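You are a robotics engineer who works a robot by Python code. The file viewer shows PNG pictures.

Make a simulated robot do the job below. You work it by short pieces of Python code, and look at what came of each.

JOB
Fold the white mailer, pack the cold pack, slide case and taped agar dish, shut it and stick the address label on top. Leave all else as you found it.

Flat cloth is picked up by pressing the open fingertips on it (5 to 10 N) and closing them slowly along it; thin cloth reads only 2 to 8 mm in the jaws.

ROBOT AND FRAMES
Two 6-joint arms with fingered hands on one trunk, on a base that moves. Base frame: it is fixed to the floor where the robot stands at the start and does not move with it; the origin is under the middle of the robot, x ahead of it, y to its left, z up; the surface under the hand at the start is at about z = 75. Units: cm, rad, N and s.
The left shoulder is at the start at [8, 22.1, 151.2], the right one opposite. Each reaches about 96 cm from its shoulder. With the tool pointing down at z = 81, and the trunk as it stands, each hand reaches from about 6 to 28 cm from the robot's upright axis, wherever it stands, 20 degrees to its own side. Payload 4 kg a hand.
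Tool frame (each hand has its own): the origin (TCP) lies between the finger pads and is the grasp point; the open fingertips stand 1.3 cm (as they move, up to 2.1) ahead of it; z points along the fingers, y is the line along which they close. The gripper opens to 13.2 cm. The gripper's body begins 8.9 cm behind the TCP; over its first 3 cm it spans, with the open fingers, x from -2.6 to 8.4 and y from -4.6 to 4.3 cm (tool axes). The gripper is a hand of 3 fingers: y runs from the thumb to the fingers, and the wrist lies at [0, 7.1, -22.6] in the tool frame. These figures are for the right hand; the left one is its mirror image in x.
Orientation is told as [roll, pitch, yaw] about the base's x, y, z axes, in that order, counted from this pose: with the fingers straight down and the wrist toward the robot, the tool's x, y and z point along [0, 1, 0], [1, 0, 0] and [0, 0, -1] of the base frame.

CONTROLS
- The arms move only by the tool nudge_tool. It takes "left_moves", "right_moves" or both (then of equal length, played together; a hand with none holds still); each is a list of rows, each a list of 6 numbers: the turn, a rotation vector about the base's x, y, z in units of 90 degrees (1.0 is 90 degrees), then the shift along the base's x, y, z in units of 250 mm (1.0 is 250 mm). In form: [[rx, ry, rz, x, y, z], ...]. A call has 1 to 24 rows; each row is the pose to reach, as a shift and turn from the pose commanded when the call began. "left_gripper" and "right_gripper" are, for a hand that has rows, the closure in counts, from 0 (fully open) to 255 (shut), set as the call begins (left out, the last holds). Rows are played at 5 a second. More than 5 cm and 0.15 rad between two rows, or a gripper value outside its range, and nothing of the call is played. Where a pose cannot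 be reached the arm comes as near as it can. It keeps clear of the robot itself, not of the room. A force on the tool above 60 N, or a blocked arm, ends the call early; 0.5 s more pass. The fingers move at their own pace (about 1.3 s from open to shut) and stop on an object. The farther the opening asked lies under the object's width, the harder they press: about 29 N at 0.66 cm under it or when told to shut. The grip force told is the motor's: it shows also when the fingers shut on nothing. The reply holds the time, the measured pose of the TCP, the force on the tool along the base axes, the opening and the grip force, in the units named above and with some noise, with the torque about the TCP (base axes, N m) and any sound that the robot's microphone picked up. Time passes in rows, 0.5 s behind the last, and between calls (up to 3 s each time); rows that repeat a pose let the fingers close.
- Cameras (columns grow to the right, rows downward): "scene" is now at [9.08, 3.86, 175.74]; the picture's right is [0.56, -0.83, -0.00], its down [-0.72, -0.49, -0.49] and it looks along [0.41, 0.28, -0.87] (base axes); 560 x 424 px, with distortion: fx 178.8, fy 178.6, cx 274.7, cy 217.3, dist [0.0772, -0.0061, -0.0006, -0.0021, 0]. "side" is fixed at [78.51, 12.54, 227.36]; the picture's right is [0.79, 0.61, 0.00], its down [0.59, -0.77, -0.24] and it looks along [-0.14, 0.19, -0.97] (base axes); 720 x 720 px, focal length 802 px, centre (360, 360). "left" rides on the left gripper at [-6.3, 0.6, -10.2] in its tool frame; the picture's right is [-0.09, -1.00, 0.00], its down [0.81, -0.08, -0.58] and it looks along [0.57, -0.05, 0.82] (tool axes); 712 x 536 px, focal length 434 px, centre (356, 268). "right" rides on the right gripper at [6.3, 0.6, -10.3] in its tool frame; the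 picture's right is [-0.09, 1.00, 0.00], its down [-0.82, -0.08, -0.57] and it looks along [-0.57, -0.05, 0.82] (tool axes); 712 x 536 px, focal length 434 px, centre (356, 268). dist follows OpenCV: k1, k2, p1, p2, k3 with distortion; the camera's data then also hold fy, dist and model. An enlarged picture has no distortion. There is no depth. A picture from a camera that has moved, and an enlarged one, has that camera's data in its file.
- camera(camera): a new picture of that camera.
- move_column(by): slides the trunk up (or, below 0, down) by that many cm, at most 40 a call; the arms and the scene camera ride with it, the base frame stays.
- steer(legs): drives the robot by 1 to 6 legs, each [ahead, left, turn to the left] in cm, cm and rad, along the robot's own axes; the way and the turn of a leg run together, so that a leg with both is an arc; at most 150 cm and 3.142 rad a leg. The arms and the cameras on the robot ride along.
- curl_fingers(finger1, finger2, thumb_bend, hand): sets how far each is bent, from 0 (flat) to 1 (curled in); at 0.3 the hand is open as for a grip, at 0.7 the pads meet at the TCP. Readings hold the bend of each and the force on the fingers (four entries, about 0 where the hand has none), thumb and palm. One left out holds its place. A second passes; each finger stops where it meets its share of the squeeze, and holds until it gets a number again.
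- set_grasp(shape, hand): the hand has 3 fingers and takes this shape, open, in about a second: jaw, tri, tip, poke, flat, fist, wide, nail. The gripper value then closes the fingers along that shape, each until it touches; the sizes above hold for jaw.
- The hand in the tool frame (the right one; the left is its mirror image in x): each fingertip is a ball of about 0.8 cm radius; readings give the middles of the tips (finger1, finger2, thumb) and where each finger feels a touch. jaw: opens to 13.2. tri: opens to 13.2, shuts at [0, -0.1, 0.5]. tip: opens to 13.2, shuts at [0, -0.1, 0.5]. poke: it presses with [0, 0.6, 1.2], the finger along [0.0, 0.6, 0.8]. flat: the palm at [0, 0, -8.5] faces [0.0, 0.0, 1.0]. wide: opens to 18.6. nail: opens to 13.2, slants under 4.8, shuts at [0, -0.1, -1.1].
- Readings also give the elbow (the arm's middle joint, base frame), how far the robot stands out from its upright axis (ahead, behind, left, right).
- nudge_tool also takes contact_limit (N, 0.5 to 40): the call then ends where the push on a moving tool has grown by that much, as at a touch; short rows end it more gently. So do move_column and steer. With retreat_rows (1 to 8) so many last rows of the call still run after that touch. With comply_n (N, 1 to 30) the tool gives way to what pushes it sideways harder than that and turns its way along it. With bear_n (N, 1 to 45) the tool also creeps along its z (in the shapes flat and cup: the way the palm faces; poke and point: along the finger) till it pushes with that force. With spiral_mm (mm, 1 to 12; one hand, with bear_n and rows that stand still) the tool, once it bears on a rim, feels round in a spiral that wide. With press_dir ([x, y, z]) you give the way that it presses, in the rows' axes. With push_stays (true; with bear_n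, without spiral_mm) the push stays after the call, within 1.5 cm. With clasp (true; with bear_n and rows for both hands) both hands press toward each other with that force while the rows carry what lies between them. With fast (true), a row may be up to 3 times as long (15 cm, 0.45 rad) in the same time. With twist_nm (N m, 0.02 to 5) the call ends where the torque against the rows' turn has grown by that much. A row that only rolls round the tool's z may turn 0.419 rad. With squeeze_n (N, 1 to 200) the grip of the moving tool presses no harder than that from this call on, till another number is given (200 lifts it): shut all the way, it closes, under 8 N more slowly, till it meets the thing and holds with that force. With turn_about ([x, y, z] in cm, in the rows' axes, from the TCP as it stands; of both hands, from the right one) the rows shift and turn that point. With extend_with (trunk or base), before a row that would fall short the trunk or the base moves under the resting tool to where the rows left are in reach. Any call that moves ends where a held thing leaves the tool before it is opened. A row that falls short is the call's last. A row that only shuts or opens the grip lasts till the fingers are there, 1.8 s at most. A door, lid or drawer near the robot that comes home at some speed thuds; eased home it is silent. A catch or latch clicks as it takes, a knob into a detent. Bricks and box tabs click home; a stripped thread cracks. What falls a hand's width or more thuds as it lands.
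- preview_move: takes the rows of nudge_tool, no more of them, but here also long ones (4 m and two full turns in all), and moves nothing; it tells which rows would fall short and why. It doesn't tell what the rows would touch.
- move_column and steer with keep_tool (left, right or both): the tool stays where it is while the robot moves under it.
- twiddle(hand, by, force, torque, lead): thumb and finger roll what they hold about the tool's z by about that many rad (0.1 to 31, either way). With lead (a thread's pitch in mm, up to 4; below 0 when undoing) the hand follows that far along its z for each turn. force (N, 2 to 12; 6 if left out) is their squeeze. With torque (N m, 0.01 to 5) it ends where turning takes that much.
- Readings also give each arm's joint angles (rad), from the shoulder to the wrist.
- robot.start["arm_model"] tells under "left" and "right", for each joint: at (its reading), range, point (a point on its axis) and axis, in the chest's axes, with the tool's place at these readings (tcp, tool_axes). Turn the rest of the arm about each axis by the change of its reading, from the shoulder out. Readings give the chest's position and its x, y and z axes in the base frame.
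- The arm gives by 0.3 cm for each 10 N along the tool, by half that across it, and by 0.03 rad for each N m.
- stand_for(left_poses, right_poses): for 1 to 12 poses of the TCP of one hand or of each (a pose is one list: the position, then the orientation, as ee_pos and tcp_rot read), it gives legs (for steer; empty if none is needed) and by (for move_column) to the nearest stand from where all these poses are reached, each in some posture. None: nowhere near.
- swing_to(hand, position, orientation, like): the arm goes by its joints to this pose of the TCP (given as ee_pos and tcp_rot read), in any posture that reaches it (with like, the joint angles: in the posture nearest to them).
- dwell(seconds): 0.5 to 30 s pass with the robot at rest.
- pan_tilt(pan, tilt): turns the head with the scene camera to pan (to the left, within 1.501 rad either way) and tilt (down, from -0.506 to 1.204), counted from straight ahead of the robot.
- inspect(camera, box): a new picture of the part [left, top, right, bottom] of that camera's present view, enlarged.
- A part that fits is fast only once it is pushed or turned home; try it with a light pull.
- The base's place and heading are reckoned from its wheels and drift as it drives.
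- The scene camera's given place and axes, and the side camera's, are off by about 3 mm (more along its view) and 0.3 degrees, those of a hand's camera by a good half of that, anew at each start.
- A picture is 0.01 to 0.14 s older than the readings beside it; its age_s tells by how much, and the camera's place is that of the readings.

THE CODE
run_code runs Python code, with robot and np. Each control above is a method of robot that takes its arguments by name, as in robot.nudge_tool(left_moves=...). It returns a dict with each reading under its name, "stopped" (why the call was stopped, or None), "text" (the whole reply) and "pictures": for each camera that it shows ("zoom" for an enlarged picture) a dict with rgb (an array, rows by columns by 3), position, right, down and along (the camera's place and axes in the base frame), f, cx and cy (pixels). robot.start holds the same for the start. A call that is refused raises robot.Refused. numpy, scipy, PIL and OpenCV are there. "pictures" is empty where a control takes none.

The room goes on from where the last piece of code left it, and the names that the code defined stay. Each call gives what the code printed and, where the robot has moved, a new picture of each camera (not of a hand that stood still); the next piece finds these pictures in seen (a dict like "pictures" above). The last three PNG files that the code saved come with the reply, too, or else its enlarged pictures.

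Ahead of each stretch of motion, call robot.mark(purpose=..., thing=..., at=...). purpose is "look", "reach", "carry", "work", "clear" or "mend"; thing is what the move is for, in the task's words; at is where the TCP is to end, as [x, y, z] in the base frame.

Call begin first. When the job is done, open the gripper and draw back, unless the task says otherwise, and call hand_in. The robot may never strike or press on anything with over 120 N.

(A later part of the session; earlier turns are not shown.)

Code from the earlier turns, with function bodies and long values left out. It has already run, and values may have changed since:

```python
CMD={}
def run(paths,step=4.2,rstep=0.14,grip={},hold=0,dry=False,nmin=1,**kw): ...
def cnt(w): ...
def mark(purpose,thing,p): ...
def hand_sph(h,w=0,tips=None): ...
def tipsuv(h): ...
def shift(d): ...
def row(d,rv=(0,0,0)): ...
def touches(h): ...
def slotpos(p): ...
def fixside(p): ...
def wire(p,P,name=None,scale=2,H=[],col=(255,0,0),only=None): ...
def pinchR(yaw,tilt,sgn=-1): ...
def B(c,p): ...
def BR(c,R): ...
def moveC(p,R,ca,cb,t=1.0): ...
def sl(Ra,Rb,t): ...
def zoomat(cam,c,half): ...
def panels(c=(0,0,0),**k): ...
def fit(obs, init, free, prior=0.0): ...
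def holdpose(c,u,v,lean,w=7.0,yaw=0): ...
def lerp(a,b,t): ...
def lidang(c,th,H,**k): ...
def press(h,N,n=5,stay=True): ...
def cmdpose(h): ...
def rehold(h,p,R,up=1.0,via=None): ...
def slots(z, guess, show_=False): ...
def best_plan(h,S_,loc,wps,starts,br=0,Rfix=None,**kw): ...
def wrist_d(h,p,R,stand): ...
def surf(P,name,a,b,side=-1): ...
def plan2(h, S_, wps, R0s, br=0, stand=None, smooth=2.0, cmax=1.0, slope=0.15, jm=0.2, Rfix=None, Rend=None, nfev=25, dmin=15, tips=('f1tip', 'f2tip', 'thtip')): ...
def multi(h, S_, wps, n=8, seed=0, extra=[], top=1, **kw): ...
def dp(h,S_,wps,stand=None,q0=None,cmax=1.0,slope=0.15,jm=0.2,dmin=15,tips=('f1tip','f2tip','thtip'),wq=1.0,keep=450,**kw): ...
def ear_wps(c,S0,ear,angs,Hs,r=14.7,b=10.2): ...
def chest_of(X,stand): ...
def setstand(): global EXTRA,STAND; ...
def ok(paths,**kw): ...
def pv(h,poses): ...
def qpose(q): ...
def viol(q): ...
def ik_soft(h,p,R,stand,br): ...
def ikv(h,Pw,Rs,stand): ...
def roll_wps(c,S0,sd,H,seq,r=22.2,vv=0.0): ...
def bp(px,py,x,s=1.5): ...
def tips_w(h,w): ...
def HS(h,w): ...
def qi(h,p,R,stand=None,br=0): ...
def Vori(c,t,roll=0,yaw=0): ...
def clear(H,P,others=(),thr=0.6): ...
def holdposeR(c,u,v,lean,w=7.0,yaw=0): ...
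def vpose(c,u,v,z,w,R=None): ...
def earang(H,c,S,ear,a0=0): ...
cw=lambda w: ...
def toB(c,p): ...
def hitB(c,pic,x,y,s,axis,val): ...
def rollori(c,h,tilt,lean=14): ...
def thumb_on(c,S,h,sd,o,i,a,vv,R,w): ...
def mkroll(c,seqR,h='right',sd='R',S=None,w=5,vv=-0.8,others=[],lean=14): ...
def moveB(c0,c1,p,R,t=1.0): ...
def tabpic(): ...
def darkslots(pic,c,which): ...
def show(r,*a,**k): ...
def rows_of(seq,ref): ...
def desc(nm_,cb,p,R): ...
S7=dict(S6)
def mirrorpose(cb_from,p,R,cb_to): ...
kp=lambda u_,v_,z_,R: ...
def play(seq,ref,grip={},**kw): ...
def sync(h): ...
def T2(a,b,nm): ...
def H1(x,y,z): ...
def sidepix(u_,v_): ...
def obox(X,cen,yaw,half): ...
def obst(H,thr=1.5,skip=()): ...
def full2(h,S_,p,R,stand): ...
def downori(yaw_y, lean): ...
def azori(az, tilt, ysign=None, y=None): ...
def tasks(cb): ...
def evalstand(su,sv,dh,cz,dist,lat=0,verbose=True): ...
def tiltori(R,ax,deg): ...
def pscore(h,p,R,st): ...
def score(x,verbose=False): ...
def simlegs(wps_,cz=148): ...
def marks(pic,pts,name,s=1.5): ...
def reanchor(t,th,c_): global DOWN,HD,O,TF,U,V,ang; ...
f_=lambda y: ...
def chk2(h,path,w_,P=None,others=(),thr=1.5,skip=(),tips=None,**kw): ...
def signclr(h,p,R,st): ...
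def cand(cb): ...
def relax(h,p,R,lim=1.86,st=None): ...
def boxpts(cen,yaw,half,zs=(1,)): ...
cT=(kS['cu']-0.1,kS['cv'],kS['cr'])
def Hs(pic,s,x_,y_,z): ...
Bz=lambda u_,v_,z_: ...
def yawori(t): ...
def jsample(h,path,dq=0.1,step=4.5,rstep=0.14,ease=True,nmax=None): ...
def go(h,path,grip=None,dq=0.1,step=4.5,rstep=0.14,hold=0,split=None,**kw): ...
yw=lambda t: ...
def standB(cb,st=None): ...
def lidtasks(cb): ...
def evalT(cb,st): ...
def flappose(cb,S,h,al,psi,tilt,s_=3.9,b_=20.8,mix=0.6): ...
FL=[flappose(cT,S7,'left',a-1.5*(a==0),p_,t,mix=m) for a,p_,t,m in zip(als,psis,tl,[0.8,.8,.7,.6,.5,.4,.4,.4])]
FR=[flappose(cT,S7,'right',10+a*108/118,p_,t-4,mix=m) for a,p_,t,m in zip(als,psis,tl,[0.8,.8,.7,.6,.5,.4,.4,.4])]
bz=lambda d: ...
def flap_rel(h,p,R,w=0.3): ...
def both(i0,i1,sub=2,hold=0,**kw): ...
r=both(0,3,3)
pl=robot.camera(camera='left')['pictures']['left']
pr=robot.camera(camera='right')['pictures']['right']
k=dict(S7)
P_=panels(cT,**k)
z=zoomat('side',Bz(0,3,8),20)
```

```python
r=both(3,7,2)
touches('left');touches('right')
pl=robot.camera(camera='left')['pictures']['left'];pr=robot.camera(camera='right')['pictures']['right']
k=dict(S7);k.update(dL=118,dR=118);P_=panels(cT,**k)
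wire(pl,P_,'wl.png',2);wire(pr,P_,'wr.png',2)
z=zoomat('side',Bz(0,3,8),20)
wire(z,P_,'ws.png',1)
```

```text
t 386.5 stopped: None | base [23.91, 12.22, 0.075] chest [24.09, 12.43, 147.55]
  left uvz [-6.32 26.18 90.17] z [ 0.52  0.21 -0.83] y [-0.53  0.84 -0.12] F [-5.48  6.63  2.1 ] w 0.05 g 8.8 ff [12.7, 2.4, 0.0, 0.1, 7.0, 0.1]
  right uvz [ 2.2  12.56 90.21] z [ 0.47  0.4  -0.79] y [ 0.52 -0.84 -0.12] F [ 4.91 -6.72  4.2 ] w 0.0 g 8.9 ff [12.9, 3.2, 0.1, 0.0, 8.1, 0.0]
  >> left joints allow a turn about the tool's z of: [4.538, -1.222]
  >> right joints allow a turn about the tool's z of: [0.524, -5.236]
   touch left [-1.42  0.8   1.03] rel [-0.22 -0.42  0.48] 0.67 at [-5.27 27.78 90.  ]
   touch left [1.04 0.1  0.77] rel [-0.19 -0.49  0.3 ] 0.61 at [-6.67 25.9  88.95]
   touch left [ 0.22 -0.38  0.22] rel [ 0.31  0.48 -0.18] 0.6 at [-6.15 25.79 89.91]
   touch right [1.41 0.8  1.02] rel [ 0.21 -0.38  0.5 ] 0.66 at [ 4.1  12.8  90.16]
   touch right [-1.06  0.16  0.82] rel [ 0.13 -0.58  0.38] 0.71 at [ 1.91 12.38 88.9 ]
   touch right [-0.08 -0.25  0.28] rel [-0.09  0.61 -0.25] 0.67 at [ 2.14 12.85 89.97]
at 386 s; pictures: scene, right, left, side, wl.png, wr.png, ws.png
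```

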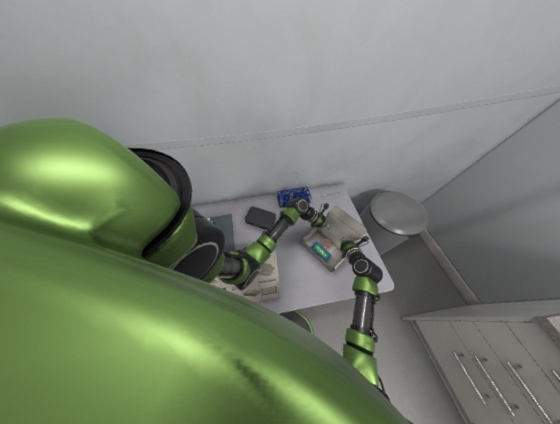

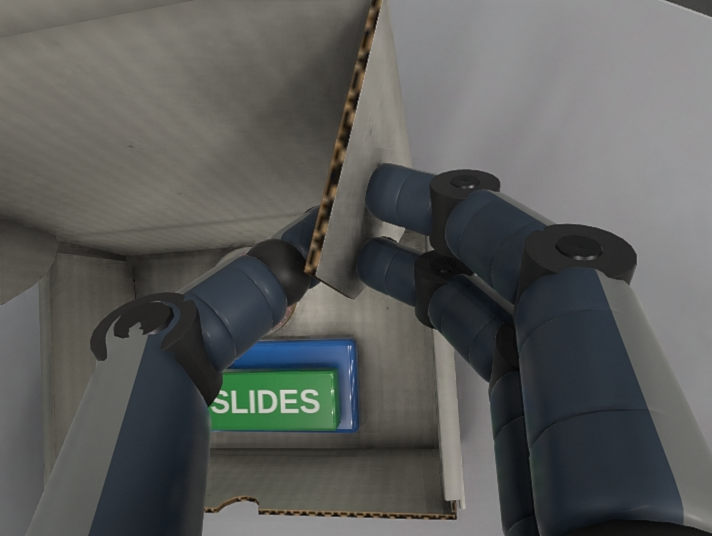

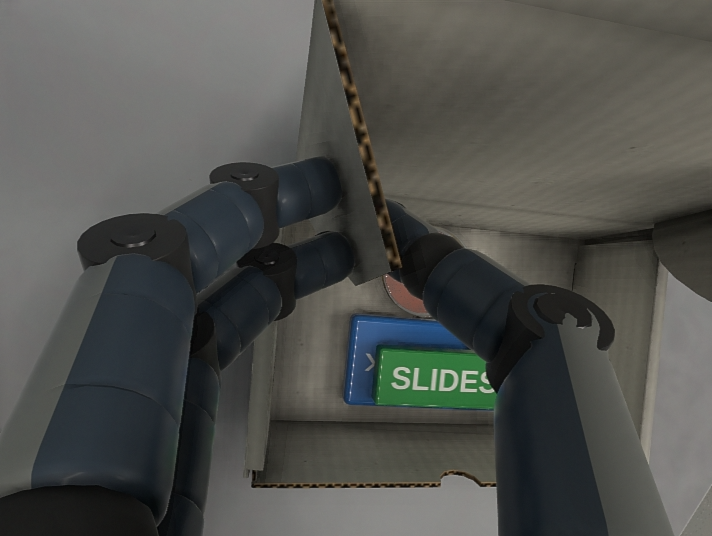

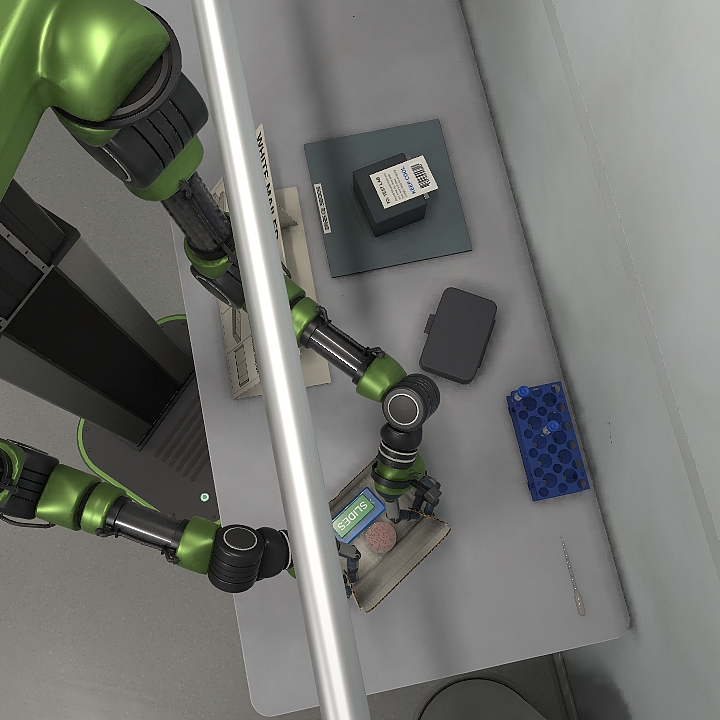

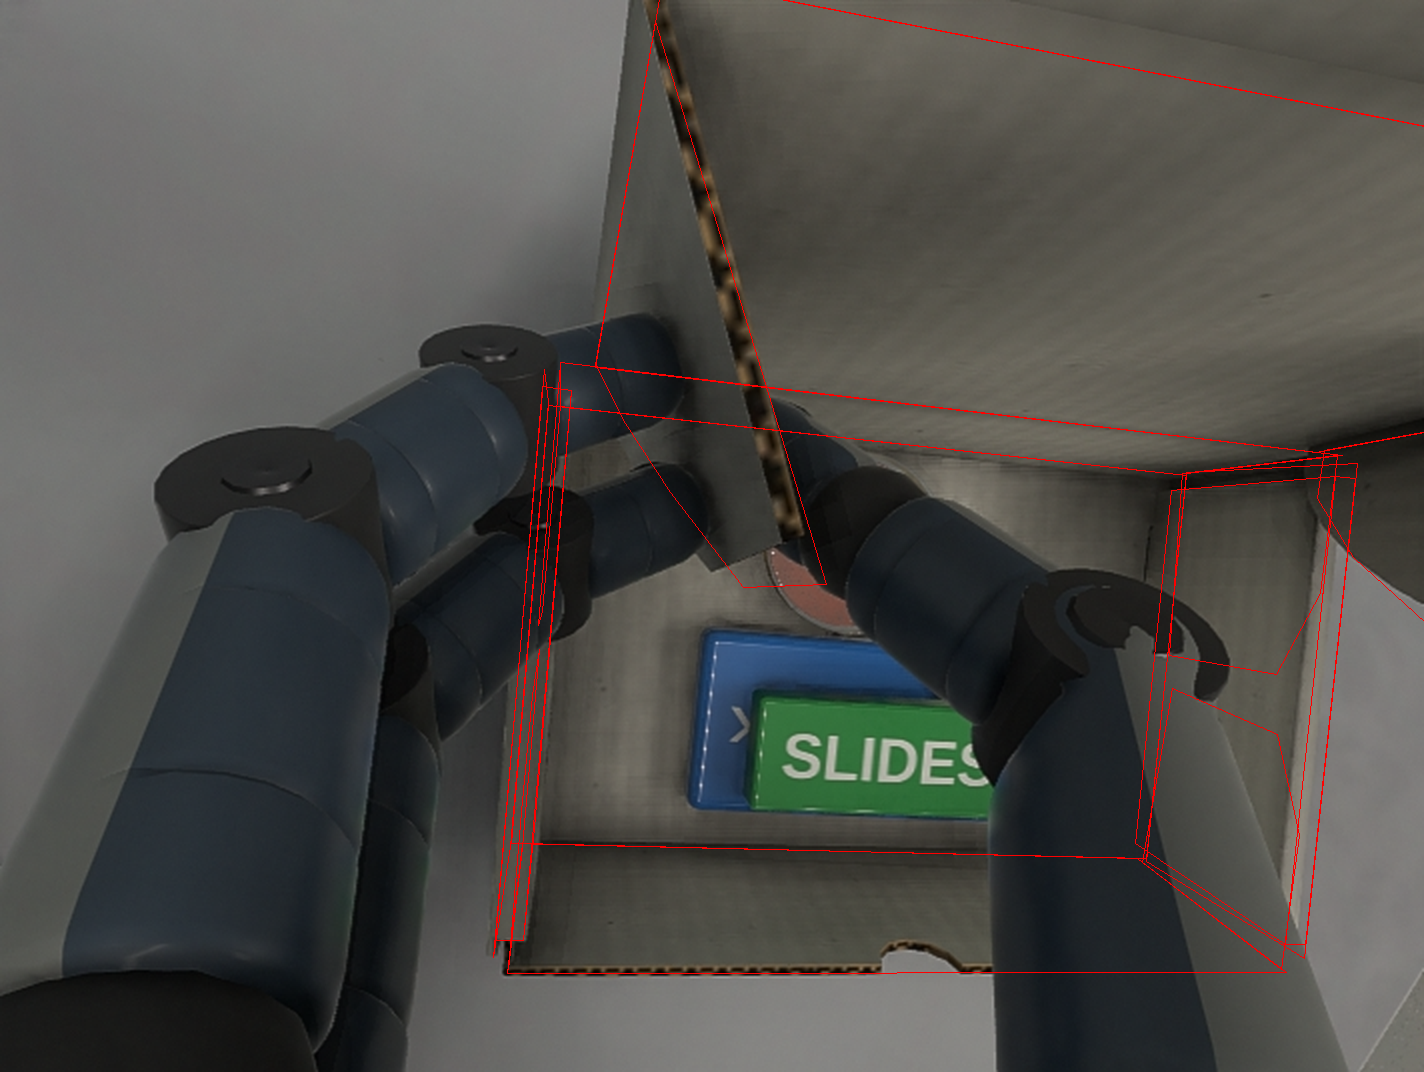

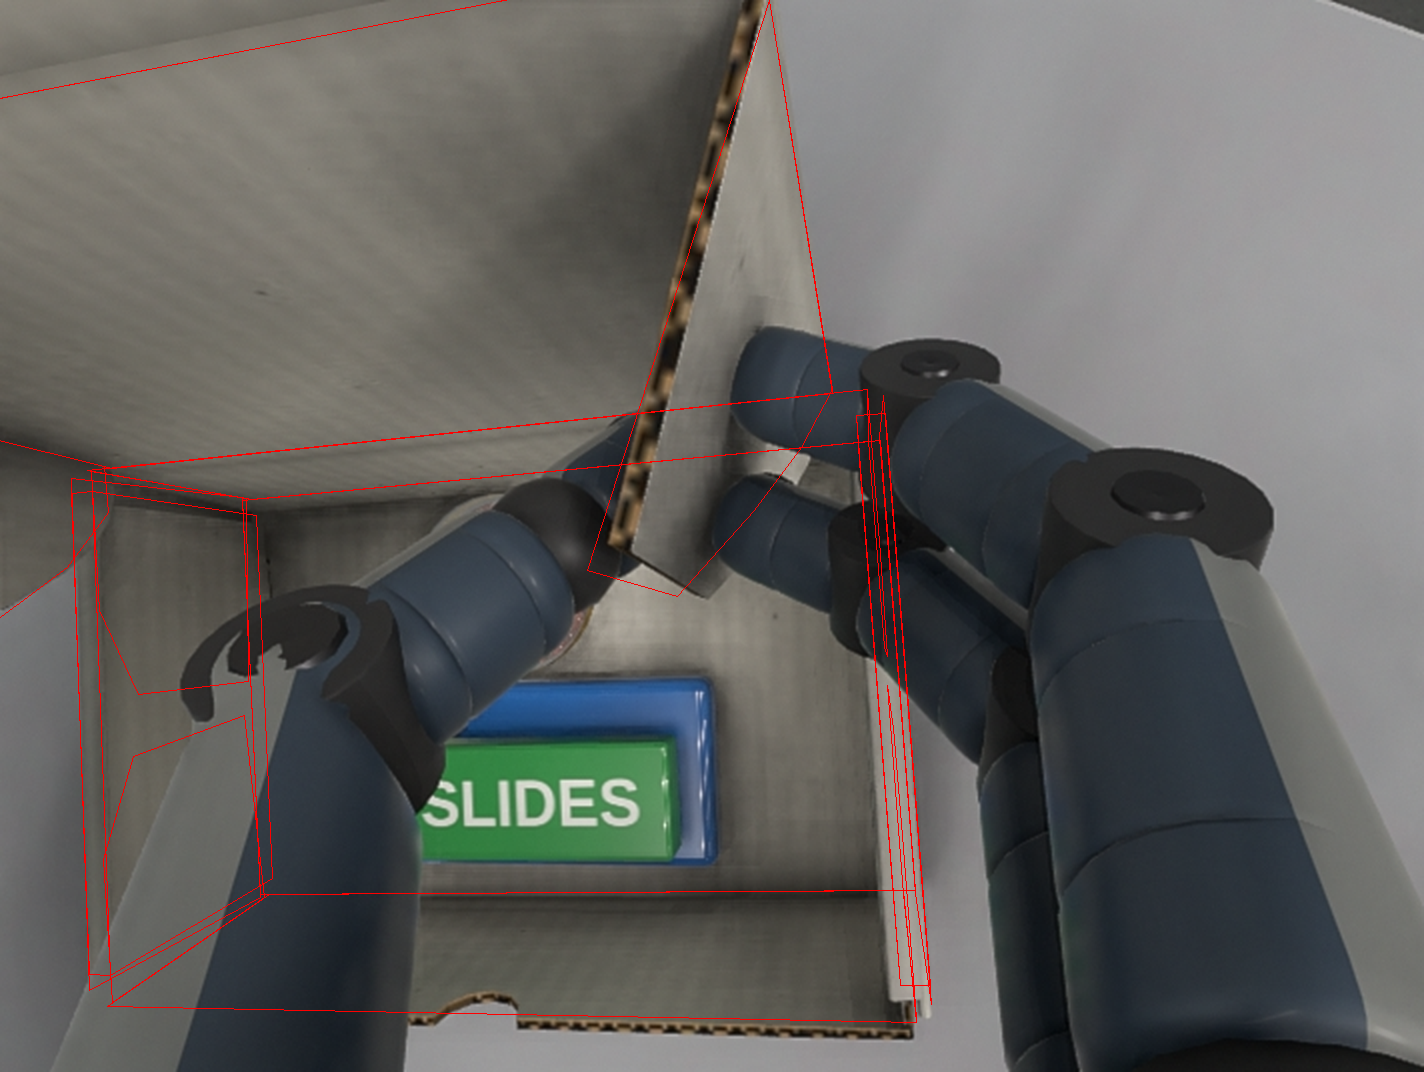

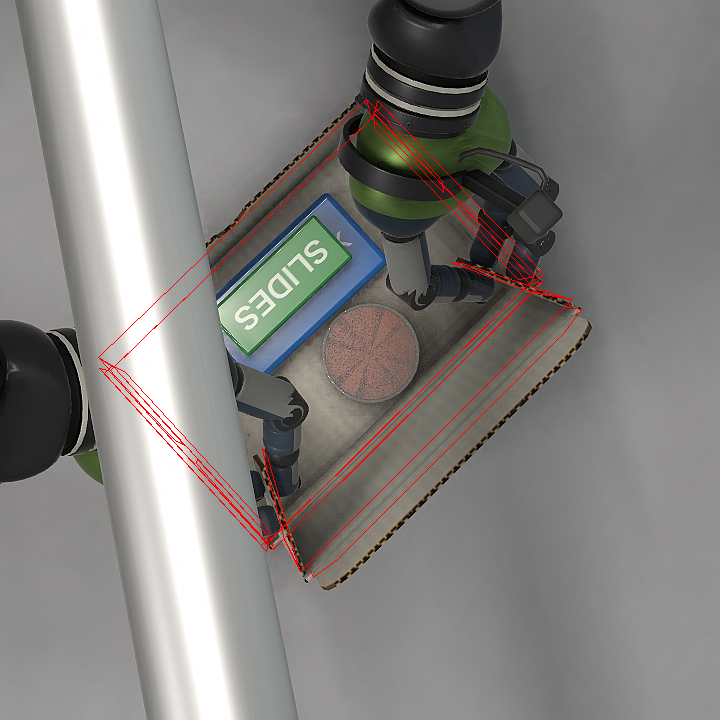

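```python
r=robot.dwell(seconds=8);show(r)
r=robot.dwell(seconds=8);show(r)
print({k_:v for k_,v in r.items() if 'mean' in k_})
```

```text
t 394.5 stopped: None | base [23.91, 12.22, 0.075] chest [24.1, 12.43, 147.55]
  left uvz [-6.31 26.14 90.14] z [ 0.52  0.21 -0.83] y [-0.53  0.84 -0.12] F [-4.36  6.53  1.8 ] w 0.05 g 8.3 ff [11.1, 2.2, 0.1, 0.0, 6.5, 0.0]
  right uvz [ 2.18 12.6  90.17] z [ 0.47  0.4  -0.79] y [ 0.52 -0.84 -0.12] F [ 3.57 -5.76  3.  ] w 0.08 g 8.7 ff [12.5, 3.1, 0.0, 0.0, 8.4, 0.0]
t 402.5 stopped: None | base [23.91, 12.22, 0.075] chest [24.11, 12.44, 147.55]
  left uvz [-6.3  26.15 90.14] z [ 0.52  0.21 -0.83] y [-0.53  0.84 -0.12] F [-5.02  6.23  1.6 ] w 0.11 g 9.2 ff [11.2, 1.8, 0.0, 0.1, 6.2, 0.1]
  right uvz [ 2.18 12.6  90.17] z [ 0.47  0.4  -0.79] y [ 0.52 -0.84 -0.12] F [ 4.91 -6.72  3.4 ] w 0.08 g 8.7 ff [12.4, 3.0, 0.0, 0.0, 8.5, 0.0]
{'left_mean force': [0.64, 7.36, 1.3], 'right_mean force': [-0.86, -7.6, 3.25]}
at 402 s; pictures: scene, side
```

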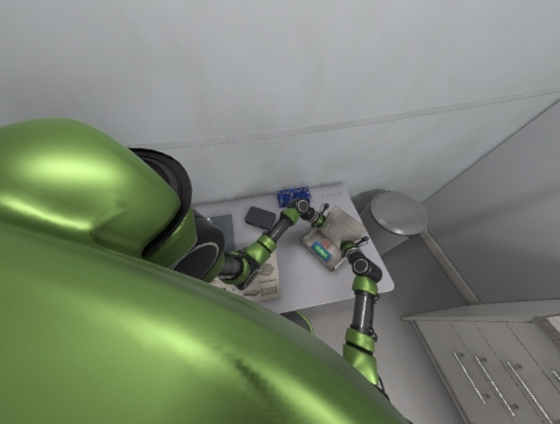

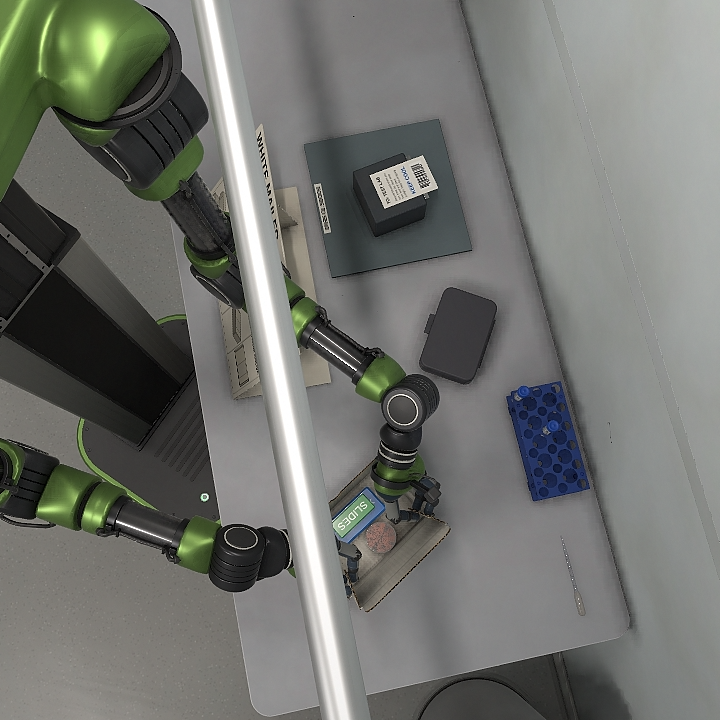

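```python
mark('clear','white mailer dust flaps',FL[5][0])
seq={}
for h,F_ in (('left',FL),('right',FR)):
    s_=[]
    for (i,j,t) in ((7,6,0.4),(7,6,0.9),(6,5,0.4),(6,5,0.8),(6,5,1.0)):
        s_.append((F_[i][0]*(1-t)+F_[j][0]*t,sl(F_[i][1],F_[j][1],t)))
    seq[h]=s_
r=play(seq,{'left':FL[7],'right':FR[7]},{'left':cw(3.4),'right':cnt(3.4)},squeeze_n=200)
touches('left');touches('right')
pl=robot.camera(camera='left')['pictures']['left'];pr=robot.camera(camera='right')['pictures']['right']
k=dict(S7);k.update(dL=90,dR=90);P_=panels(cT,**k)
wire(pl,P_,'wl.png',2);wire(pr,P_,'wr.png',2)
z=zoomat('side',Bz(0,3,8),20)
wire(z,P_,'ws.png',1)
```

```text
t 404.0 stopped: None | base [23.91, 12.22, 0.075] chest [24.16, 12.45, 147.61]
  left uvz [-7.51 27.52 90.01] z [ 0.58  0.11 -0.81] y [-0.29  0.95 -0.07] F [ 0.89 -0.43 -0.1 ] w 3.43 g 0.0 ff [0.0, 0.2, 0.0, 0.1, 0.1, 0.0]
  right uvz [ 2.56 11.   90.  ] z [ 0.4   0.5  -0.77] y [ 0.72 -0.69 -0.08] F [-0.22 -0.05 -0.1 ] w 3.49 g 0.1 ff [0.0, 0.4, 0.0, 0.0, 0.1, 0.0]
  >> left joints allow a turn about the tool's z of: [4.014, -1.745]
  >> right joints allow a turn about the tool's z of: [1.047, -4.887]
   touch right [-1.31  1.95  0.51] rel [-0.09 -0.61  0.04] 0.62 at [ 3.42  9.23 88.62]
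at 404 s; pictures: scene, right, left, side, wl.png, wr.png, ws.png
```

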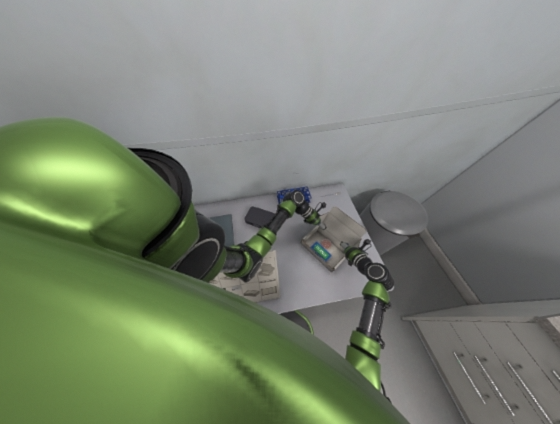

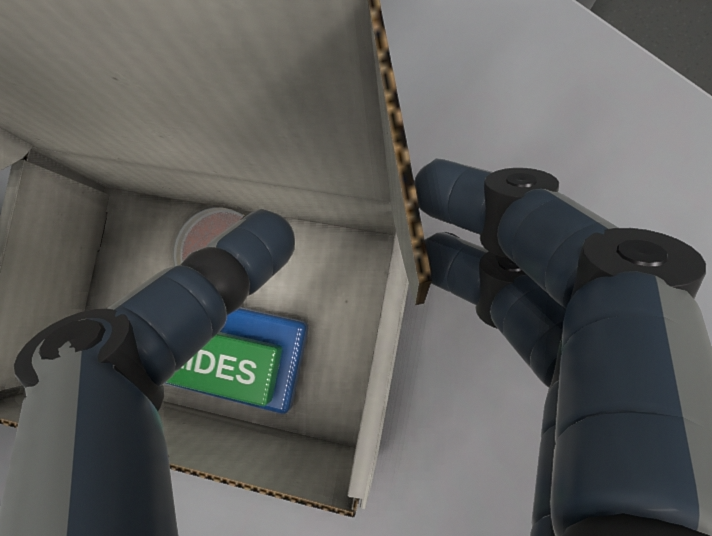

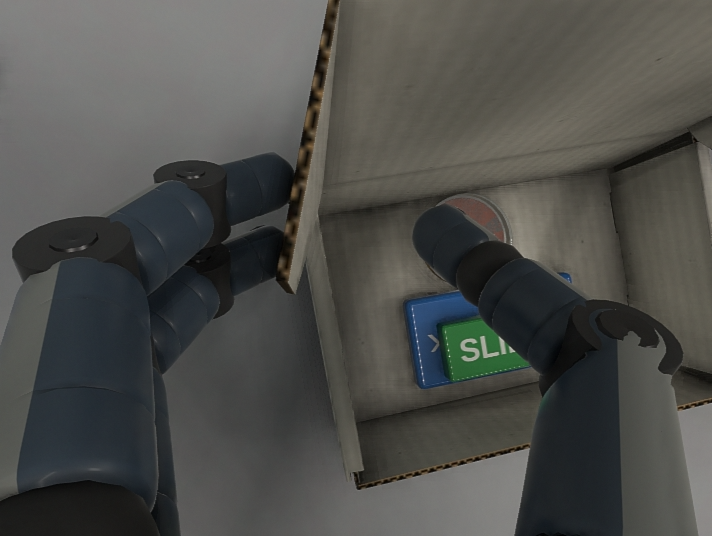

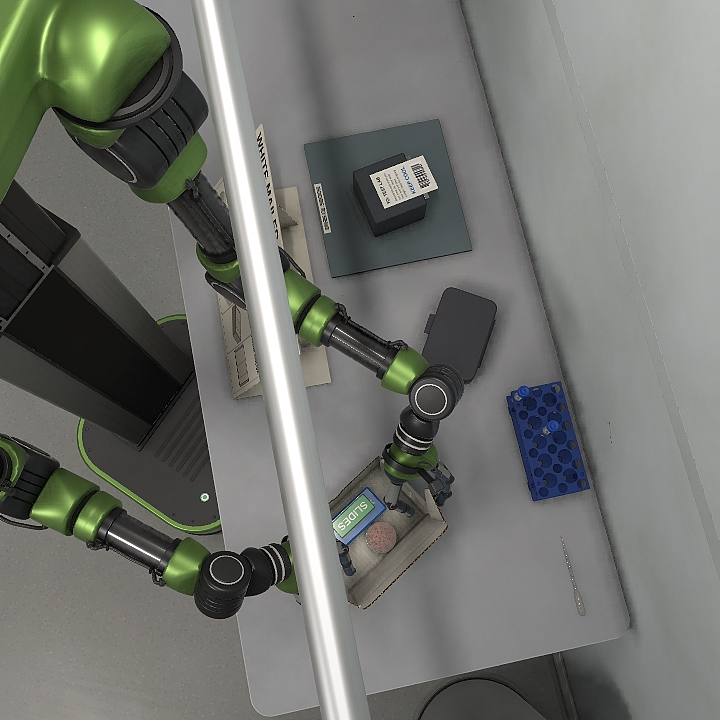

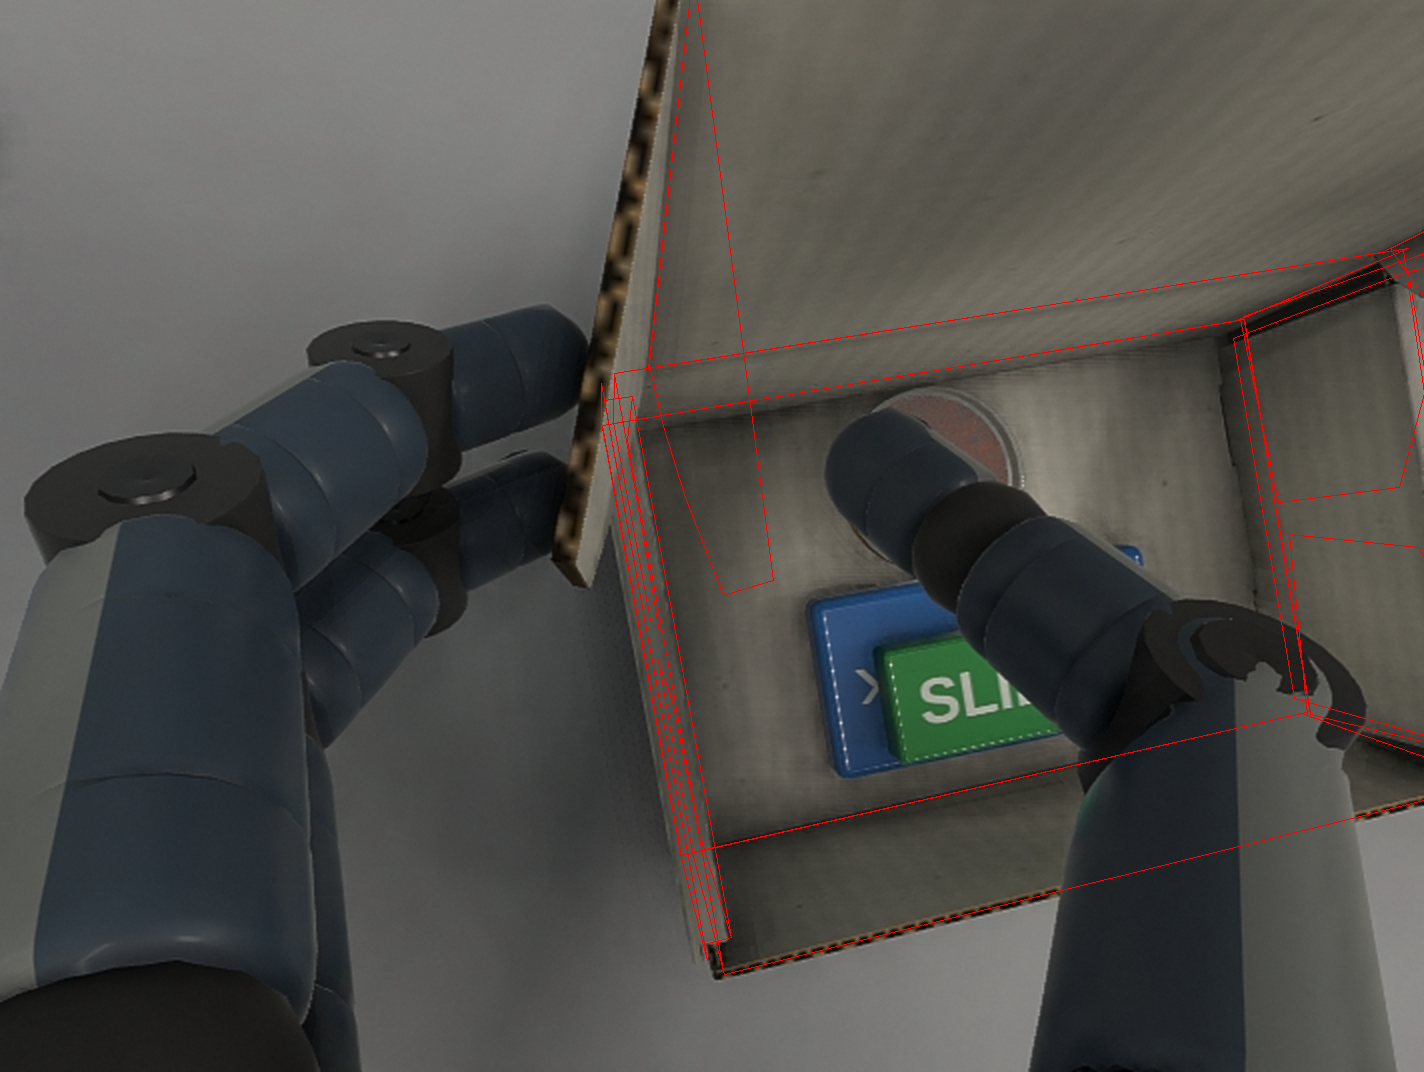

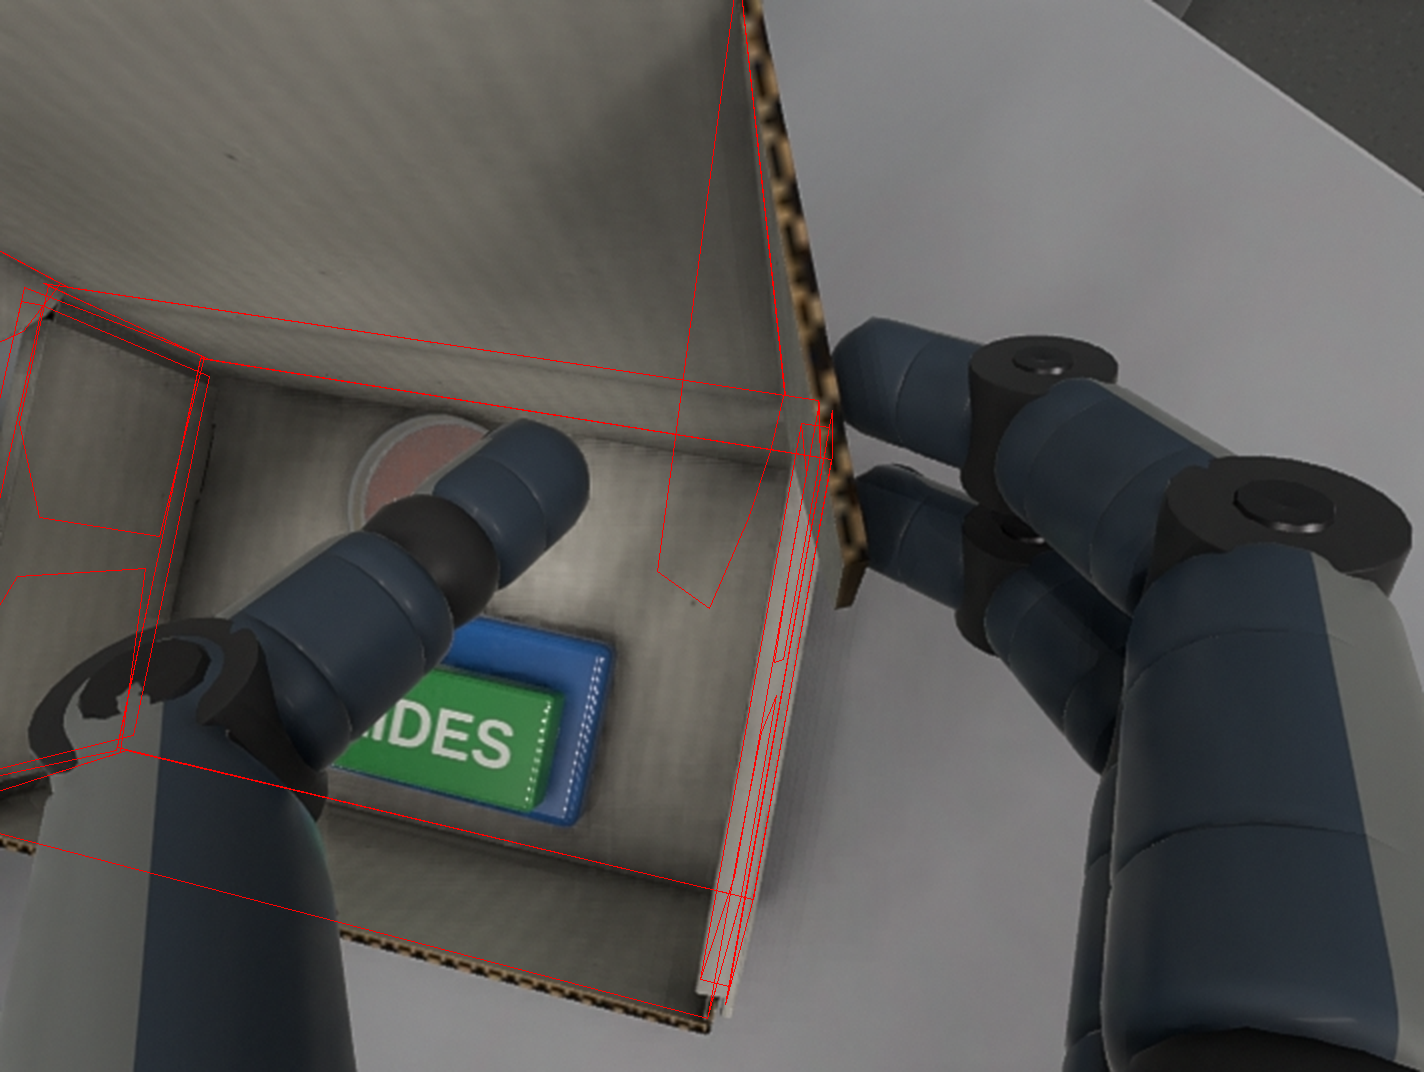

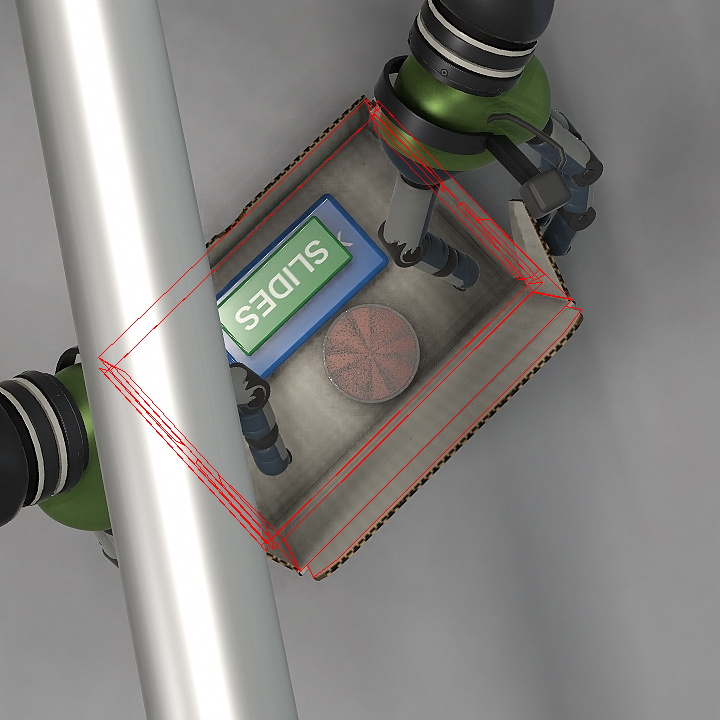

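```python
zs=z
init=dict(S7);init.update(cu=cT[0],cv=cT[1],cr=cT[2],dL=67,dR=67)
obs=[(pl,2,'front',-10.5,-13.1,718,976),(pl,2,'dL',-15.3,23.4,566,558),(pl,2,'dL',-15.3,18.8,586,586),
     (pr,2,'front',10.5,-13.1,708,1030),(pr,2,'dR',15.3,23.4,856,568),(pr,2,'dR',15.3,18.8,842,606),
     (zs,1,'front',-10.5,-13.1,366,97),(zs,1,'dL',-15.3,23.4,522,199),(zs,1,'dL',-9.7,25.5,575,304),(zs,1,'dR',9.7,25.5,300,572)]
k8,P8=fit(obs,init,['cu','cv','cr','lid','dL','dR'])
wire(pl,P8,'wl.png',2);wire(pr,P8,'wr.png',2);wire(zs,P8,'ws.png',1.5)
```

```text
{'front': 84.7, 'back': 87.2, 'lid': -4.66, 'eFR': 90.0, 'eBR': 90.0, 'oR': 90.0, 'iR': 180.0, 'eFL': 90.0, 'eBL': 90.0, 'dR': 67.55, 'oL': 90.0, 'iL': 180.0, 'dL': 67.63, 'cu': -5.75, 'cv': 17.16, 'cr': -58.69} res [0.1  0.09 0.08 0.11 0.06 0.09 0.05 0.22 0.13 0.05]
at 404 s; pictures: wl.png, wr.png, ws.png
```

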